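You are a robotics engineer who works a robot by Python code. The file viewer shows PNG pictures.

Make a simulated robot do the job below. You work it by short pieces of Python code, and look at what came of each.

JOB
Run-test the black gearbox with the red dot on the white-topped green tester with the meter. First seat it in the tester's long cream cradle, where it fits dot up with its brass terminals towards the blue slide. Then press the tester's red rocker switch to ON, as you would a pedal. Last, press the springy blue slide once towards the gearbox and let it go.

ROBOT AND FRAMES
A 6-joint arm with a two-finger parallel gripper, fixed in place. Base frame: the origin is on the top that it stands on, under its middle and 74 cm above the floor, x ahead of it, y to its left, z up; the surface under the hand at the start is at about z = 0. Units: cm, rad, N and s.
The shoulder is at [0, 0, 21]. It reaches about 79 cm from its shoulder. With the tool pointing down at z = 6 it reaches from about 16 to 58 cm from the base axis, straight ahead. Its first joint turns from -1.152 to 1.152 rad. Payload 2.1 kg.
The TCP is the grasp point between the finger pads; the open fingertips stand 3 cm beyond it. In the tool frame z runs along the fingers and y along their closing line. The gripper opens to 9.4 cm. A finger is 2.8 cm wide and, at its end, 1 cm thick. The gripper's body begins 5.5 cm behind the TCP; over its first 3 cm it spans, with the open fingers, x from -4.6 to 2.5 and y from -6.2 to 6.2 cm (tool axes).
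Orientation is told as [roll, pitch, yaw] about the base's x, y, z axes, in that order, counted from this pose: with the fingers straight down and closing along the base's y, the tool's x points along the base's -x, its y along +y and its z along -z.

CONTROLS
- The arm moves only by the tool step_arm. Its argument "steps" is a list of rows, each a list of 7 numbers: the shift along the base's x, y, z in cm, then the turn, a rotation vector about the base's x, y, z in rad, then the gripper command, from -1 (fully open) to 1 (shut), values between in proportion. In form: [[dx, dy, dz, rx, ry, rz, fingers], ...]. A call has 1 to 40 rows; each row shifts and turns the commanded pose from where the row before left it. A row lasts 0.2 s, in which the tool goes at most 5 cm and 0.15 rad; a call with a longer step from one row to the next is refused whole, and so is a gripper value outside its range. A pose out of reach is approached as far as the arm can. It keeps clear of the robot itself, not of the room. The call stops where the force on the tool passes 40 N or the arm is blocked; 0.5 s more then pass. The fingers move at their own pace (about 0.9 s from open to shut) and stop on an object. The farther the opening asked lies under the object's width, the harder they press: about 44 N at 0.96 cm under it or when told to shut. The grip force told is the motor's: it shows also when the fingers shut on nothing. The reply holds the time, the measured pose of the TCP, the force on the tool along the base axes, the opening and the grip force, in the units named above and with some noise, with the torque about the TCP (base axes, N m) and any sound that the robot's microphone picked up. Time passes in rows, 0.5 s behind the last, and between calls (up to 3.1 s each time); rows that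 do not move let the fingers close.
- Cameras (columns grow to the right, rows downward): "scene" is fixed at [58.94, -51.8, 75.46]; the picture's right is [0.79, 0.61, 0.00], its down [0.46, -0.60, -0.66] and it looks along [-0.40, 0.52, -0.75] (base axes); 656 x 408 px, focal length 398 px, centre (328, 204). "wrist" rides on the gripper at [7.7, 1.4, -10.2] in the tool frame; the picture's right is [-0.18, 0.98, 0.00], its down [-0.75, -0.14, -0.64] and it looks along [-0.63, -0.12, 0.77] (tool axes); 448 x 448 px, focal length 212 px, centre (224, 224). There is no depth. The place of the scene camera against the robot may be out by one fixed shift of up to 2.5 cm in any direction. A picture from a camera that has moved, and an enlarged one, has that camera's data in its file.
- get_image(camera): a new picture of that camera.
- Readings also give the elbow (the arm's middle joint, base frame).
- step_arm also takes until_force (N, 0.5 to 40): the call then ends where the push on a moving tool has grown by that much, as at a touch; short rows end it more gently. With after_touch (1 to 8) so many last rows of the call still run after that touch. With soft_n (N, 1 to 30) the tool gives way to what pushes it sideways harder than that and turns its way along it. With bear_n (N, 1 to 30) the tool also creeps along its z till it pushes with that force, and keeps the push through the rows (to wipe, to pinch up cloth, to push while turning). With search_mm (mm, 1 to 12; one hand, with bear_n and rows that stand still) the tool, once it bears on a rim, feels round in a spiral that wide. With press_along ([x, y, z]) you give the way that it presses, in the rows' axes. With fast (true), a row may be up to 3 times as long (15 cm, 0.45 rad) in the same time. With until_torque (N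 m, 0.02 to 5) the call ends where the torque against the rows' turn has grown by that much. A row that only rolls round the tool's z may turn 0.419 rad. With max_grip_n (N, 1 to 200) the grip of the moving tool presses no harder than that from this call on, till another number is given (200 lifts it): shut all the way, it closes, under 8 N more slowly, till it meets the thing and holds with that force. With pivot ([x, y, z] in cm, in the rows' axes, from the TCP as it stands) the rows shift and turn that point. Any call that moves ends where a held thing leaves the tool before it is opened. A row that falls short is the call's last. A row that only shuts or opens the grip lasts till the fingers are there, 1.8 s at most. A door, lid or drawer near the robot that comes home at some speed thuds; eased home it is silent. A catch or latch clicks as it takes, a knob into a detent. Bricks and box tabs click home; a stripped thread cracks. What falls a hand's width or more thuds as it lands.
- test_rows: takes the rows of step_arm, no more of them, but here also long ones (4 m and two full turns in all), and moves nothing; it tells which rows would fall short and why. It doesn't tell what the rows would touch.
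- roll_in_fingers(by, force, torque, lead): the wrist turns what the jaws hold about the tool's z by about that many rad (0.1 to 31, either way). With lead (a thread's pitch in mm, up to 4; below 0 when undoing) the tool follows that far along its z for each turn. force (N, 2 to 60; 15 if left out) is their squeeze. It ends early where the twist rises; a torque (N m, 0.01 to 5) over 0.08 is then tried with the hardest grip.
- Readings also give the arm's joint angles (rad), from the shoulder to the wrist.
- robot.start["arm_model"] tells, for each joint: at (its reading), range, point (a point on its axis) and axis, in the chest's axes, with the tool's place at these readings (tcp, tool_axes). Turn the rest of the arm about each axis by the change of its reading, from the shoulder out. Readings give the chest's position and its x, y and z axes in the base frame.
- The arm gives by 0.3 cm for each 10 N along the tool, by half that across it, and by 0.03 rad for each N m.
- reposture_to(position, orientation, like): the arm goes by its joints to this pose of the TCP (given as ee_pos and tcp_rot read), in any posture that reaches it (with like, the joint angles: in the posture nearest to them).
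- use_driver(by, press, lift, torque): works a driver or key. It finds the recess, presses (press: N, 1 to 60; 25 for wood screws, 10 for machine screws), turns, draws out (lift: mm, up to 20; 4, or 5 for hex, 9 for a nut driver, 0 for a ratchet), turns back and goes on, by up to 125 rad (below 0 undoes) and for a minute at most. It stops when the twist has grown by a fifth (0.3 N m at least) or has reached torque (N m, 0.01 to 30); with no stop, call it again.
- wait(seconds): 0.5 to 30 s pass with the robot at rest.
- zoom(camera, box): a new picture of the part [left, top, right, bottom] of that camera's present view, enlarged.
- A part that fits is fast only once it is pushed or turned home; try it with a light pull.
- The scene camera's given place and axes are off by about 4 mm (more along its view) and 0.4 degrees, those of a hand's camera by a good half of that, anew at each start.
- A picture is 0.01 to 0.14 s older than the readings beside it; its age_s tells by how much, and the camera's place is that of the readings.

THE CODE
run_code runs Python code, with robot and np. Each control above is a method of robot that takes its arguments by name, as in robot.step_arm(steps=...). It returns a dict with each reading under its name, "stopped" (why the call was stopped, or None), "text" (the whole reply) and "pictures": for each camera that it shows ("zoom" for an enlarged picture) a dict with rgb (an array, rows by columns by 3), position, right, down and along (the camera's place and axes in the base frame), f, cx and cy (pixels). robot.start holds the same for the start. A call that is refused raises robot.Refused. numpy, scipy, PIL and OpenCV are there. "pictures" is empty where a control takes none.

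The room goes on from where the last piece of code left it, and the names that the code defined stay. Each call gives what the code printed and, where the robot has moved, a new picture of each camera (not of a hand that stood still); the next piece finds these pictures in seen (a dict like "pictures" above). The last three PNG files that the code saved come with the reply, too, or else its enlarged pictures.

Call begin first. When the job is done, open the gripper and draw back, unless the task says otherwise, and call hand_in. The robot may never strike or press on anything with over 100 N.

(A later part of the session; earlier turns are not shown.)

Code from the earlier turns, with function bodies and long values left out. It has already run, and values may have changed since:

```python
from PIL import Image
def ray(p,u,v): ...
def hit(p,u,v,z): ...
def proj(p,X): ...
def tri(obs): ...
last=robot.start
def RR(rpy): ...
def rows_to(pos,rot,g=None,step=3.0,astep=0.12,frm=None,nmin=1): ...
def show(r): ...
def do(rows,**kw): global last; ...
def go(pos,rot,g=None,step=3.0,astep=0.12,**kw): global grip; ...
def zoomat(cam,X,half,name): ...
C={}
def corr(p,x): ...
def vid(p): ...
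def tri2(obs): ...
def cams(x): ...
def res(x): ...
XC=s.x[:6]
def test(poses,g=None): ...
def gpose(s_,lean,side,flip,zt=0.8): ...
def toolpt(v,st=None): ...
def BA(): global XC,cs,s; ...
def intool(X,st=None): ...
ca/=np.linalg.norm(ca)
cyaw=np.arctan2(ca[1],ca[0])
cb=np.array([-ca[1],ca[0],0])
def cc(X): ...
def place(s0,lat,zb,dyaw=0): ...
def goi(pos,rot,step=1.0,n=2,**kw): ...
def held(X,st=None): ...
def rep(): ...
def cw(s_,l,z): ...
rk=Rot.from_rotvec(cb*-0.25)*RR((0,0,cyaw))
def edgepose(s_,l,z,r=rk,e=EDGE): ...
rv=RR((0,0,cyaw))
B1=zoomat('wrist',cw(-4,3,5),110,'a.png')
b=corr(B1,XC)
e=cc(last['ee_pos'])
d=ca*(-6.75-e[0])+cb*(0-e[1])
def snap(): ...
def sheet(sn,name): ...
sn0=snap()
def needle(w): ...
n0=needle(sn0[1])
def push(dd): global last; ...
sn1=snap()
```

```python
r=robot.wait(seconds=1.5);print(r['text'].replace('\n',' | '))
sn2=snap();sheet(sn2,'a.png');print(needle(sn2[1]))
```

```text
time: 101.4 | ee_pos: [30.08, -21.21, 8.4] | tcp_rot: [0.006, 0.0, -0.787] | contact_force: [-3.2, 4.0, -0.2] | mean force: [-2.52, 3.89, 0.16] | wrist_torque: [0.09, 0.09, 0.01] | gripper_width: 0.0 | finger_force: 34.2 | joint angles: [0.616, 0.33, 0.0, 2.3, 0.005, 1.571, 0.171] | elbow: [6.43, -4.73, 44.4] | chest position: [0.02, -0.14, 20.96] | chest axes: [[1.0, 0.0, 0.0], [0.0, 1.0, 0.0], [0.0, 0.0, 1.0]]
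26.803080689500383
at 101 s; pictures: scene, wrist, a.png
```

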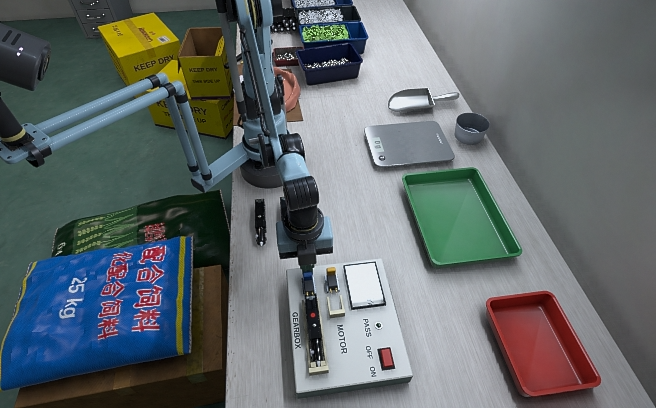

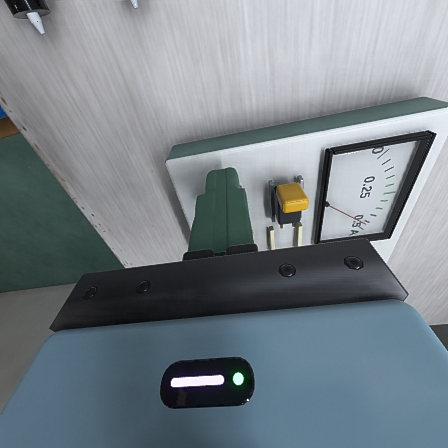

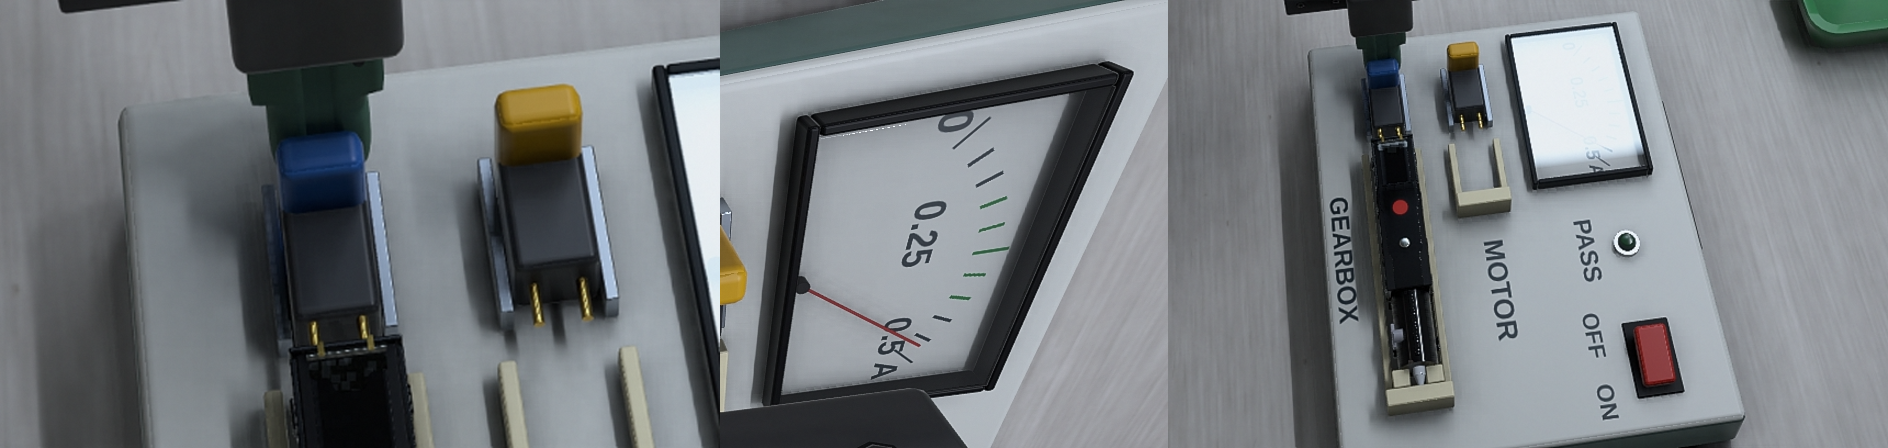

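```python
d=-ca*0.35
do([[*d,0,0,0,1]]*5+[[0,0,0,0,0,0,1]]*2)
sn3=snap();sheet(sn3,'a.png');print(needle(sn3[1]))
do([[0,0,2,0,0,0,1]]*5)
go(cw(8,4,20),rv,g=-1.0,step=2.5)
E1=zoomat('wrist',cw(5,4,5),125,'b.png')
go((30,0,27),(0,0,0),g=-1.0)
E2=zoomat('scene',cw(4,4,5),75,'c.png')
```

```text
time: 102.9 | ee_pos: [28.85, -20.1, 8.45] | tcp_rot: [0.002, -0.005, -0.788] | contact_force: [-0.5, 0.1, 0.3] | mean force: [0.35, -0.14, 0.05] | wrist_torque: [0.03, 0.01, 0.0] | gripper_width: 0.0 | finger_force: 34.5 | joint angles: [0.609, 0.272, 0.0, 2.318, 0.003, 1.566, 0.178] | elbow: [5.33, -3.77, 45.36] | joints allow a turn about the tool's z of: [2.793, -3.142] | chest position: [0.02, -0.14, 20.96] | chest axes: [[1.0, 0.0, 0.0], [0.0, 1.0, 0.0], [0.0, 0.0, 1.0]]
-38.14595510563344
time: 104.4 | ee_pos: [28.87, -19.86, 18.51] | tcp_rot: [0.002, -0.005, -0.788] | contact_force: [1.0, 0.1, 0.6] | wrist_torque: [0.02, 0.02, -0.02] | gripper_width: 0.0 | finger_force: 34.3 | joint angles: [0.606, 0.049, 0.0, 1.892, 0.003, 1.567, 0.182] | elbow: [0.99, -0.92, 45.85] | joints allow a turn about the tool's z of: [2.793, -3.142] | chest position: [0.02, -0.14, 20.96] | chest axes: [[1.0, 0.0, 0.0], [0.0, 1.0, 0.0], [0.0, 0.0, 1.0]]
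time: 106.2 | ee_pos: [42.75, -28.55, 19.95] | tcp_rot: [0.001, 0.007, -0.788] | contact_force: [0.1, -0.5, 0.8] | wrist_torque: [0.01, 0.0, -0.03] | gripper_width: 9.42 | finger_force: 0.1 | joint angles: [0.588, 0.717, 0.0, 1.585, 0.003, 1.576, 0.201] | elbow: [13.56, -8.85, 39.63] | joints allow a turn about the tool's z of: [2.793, -3.142] | chest position: [0.02, -0.14, 20.96] | chest axes: [[1.0, 0.0, 0.0], [0.0, 1.0, 0.0], [0.0, 0.0, 1.0]]
time: 109.0 | ee_pos: [29.88, 0.27, 27.03] | tcp_rot: [-0.004, 0.0, -0.007] | contact_force: [1.4, -0.2, 0.1] | wrist_torque: [-0.04, -0.01, 0.0] | gripper_width: 9.42 | finger_force: 0.0 | joint angles: [-0.01, -0.208, 0.0, 1.527, -0.003, 1.571, 0.017] | elbow: [-5.15, -0.12, 45.62] | joints allow a turn about the tool's z of: [2.967, -2.967] | chest position: [0.02, -0.14, 20.96] | chest axes: [[1.0, 0.0, 0.0], [0.0, 1.0, 0.0], [0.0, 0.0, 1.0]]
at 109 s; pictures: scene, wrist, a.png, b.png, c.png
```

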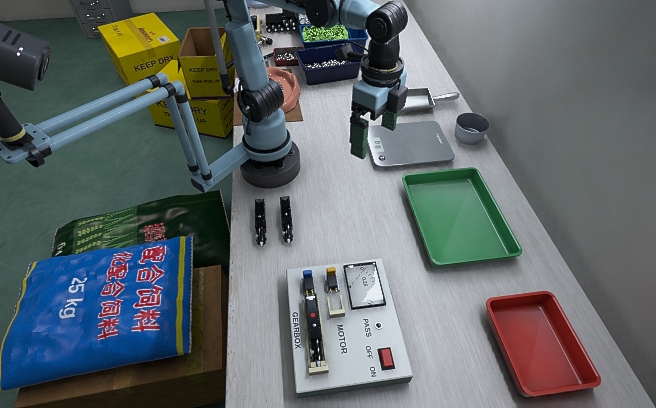

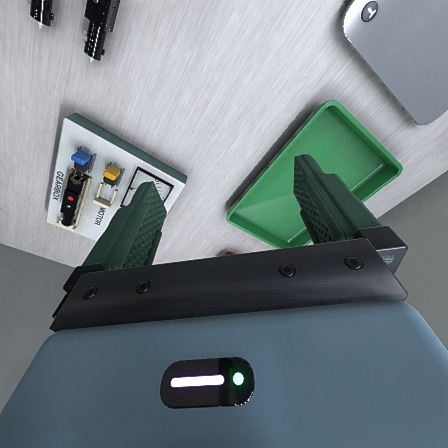

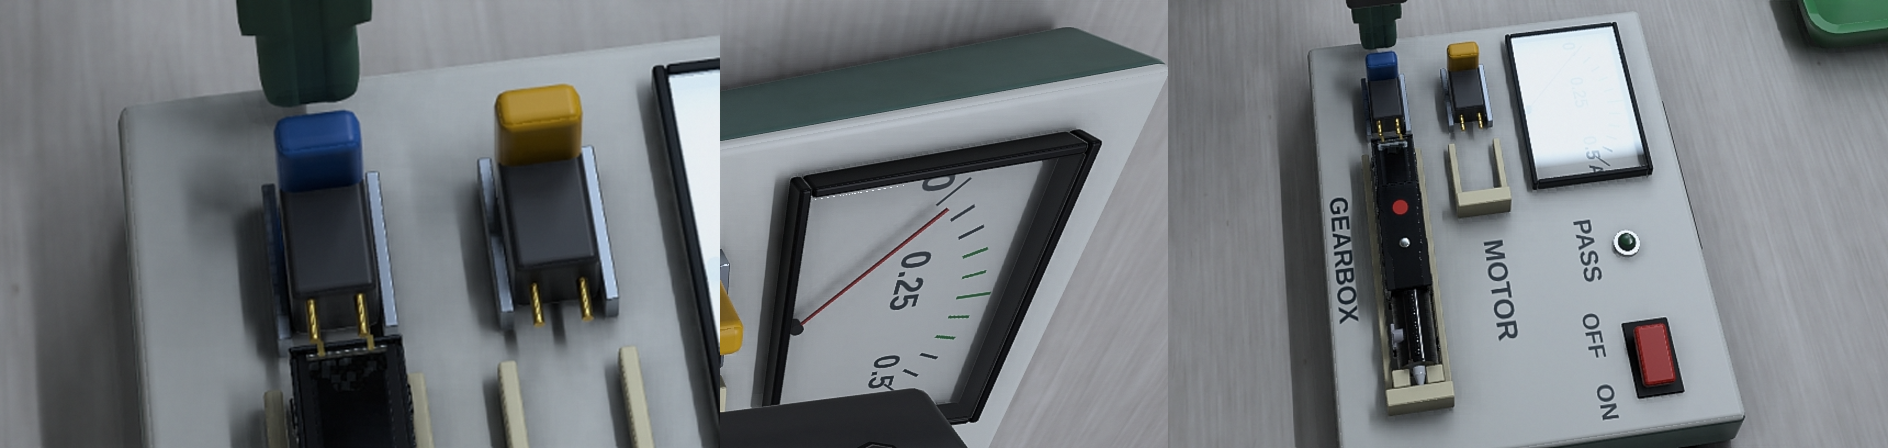

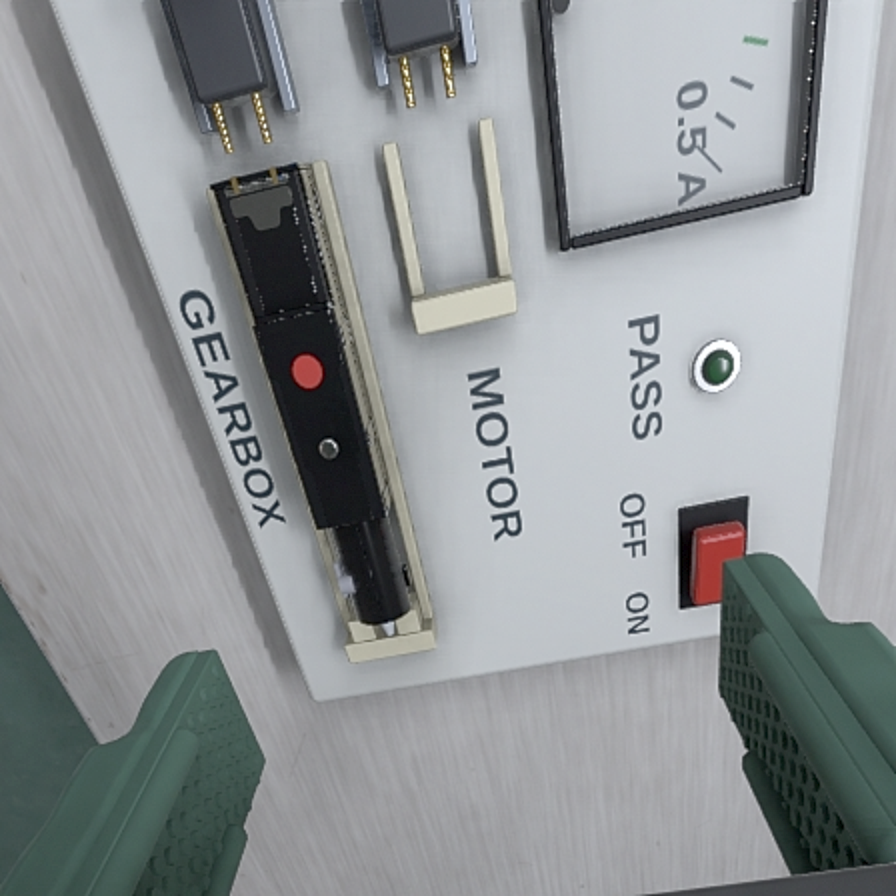

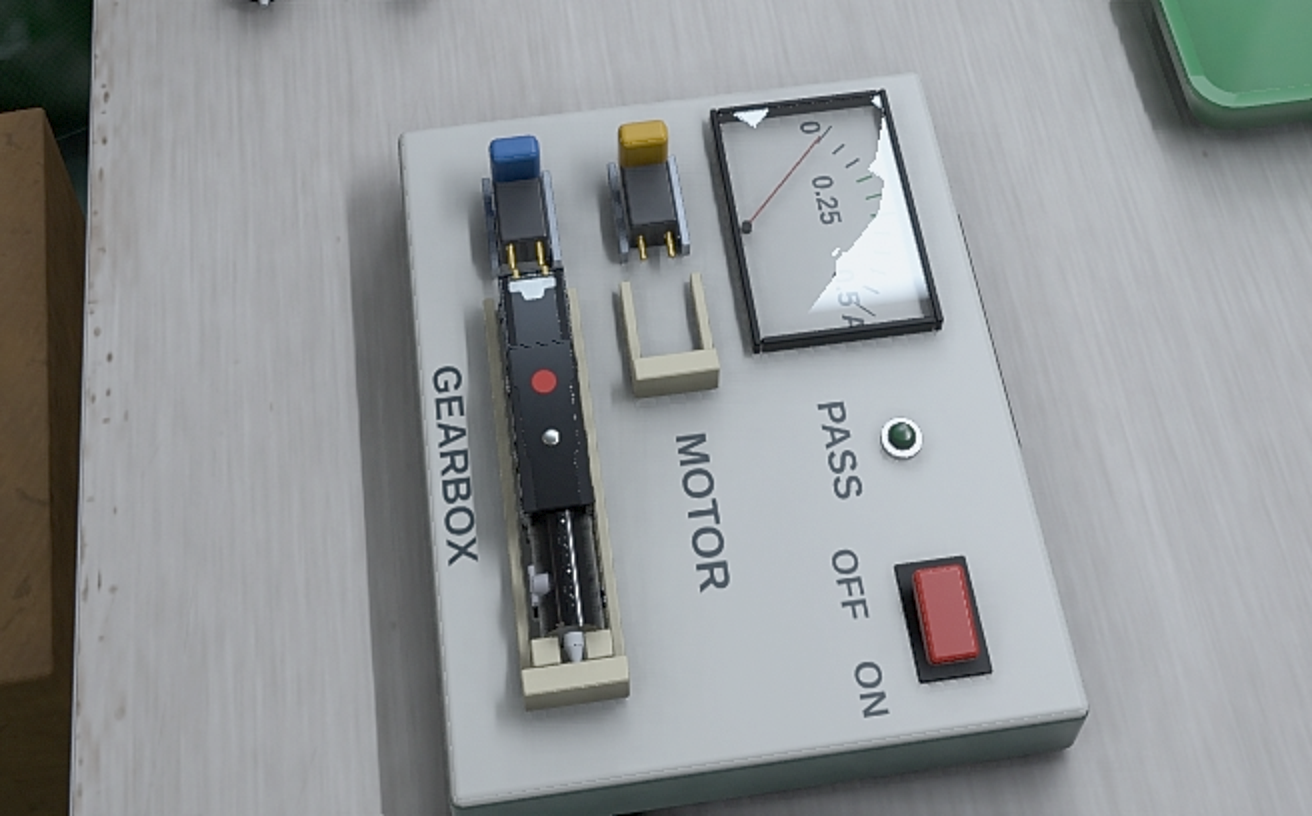

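Request:
hand_in()

```text
Handed in.
```

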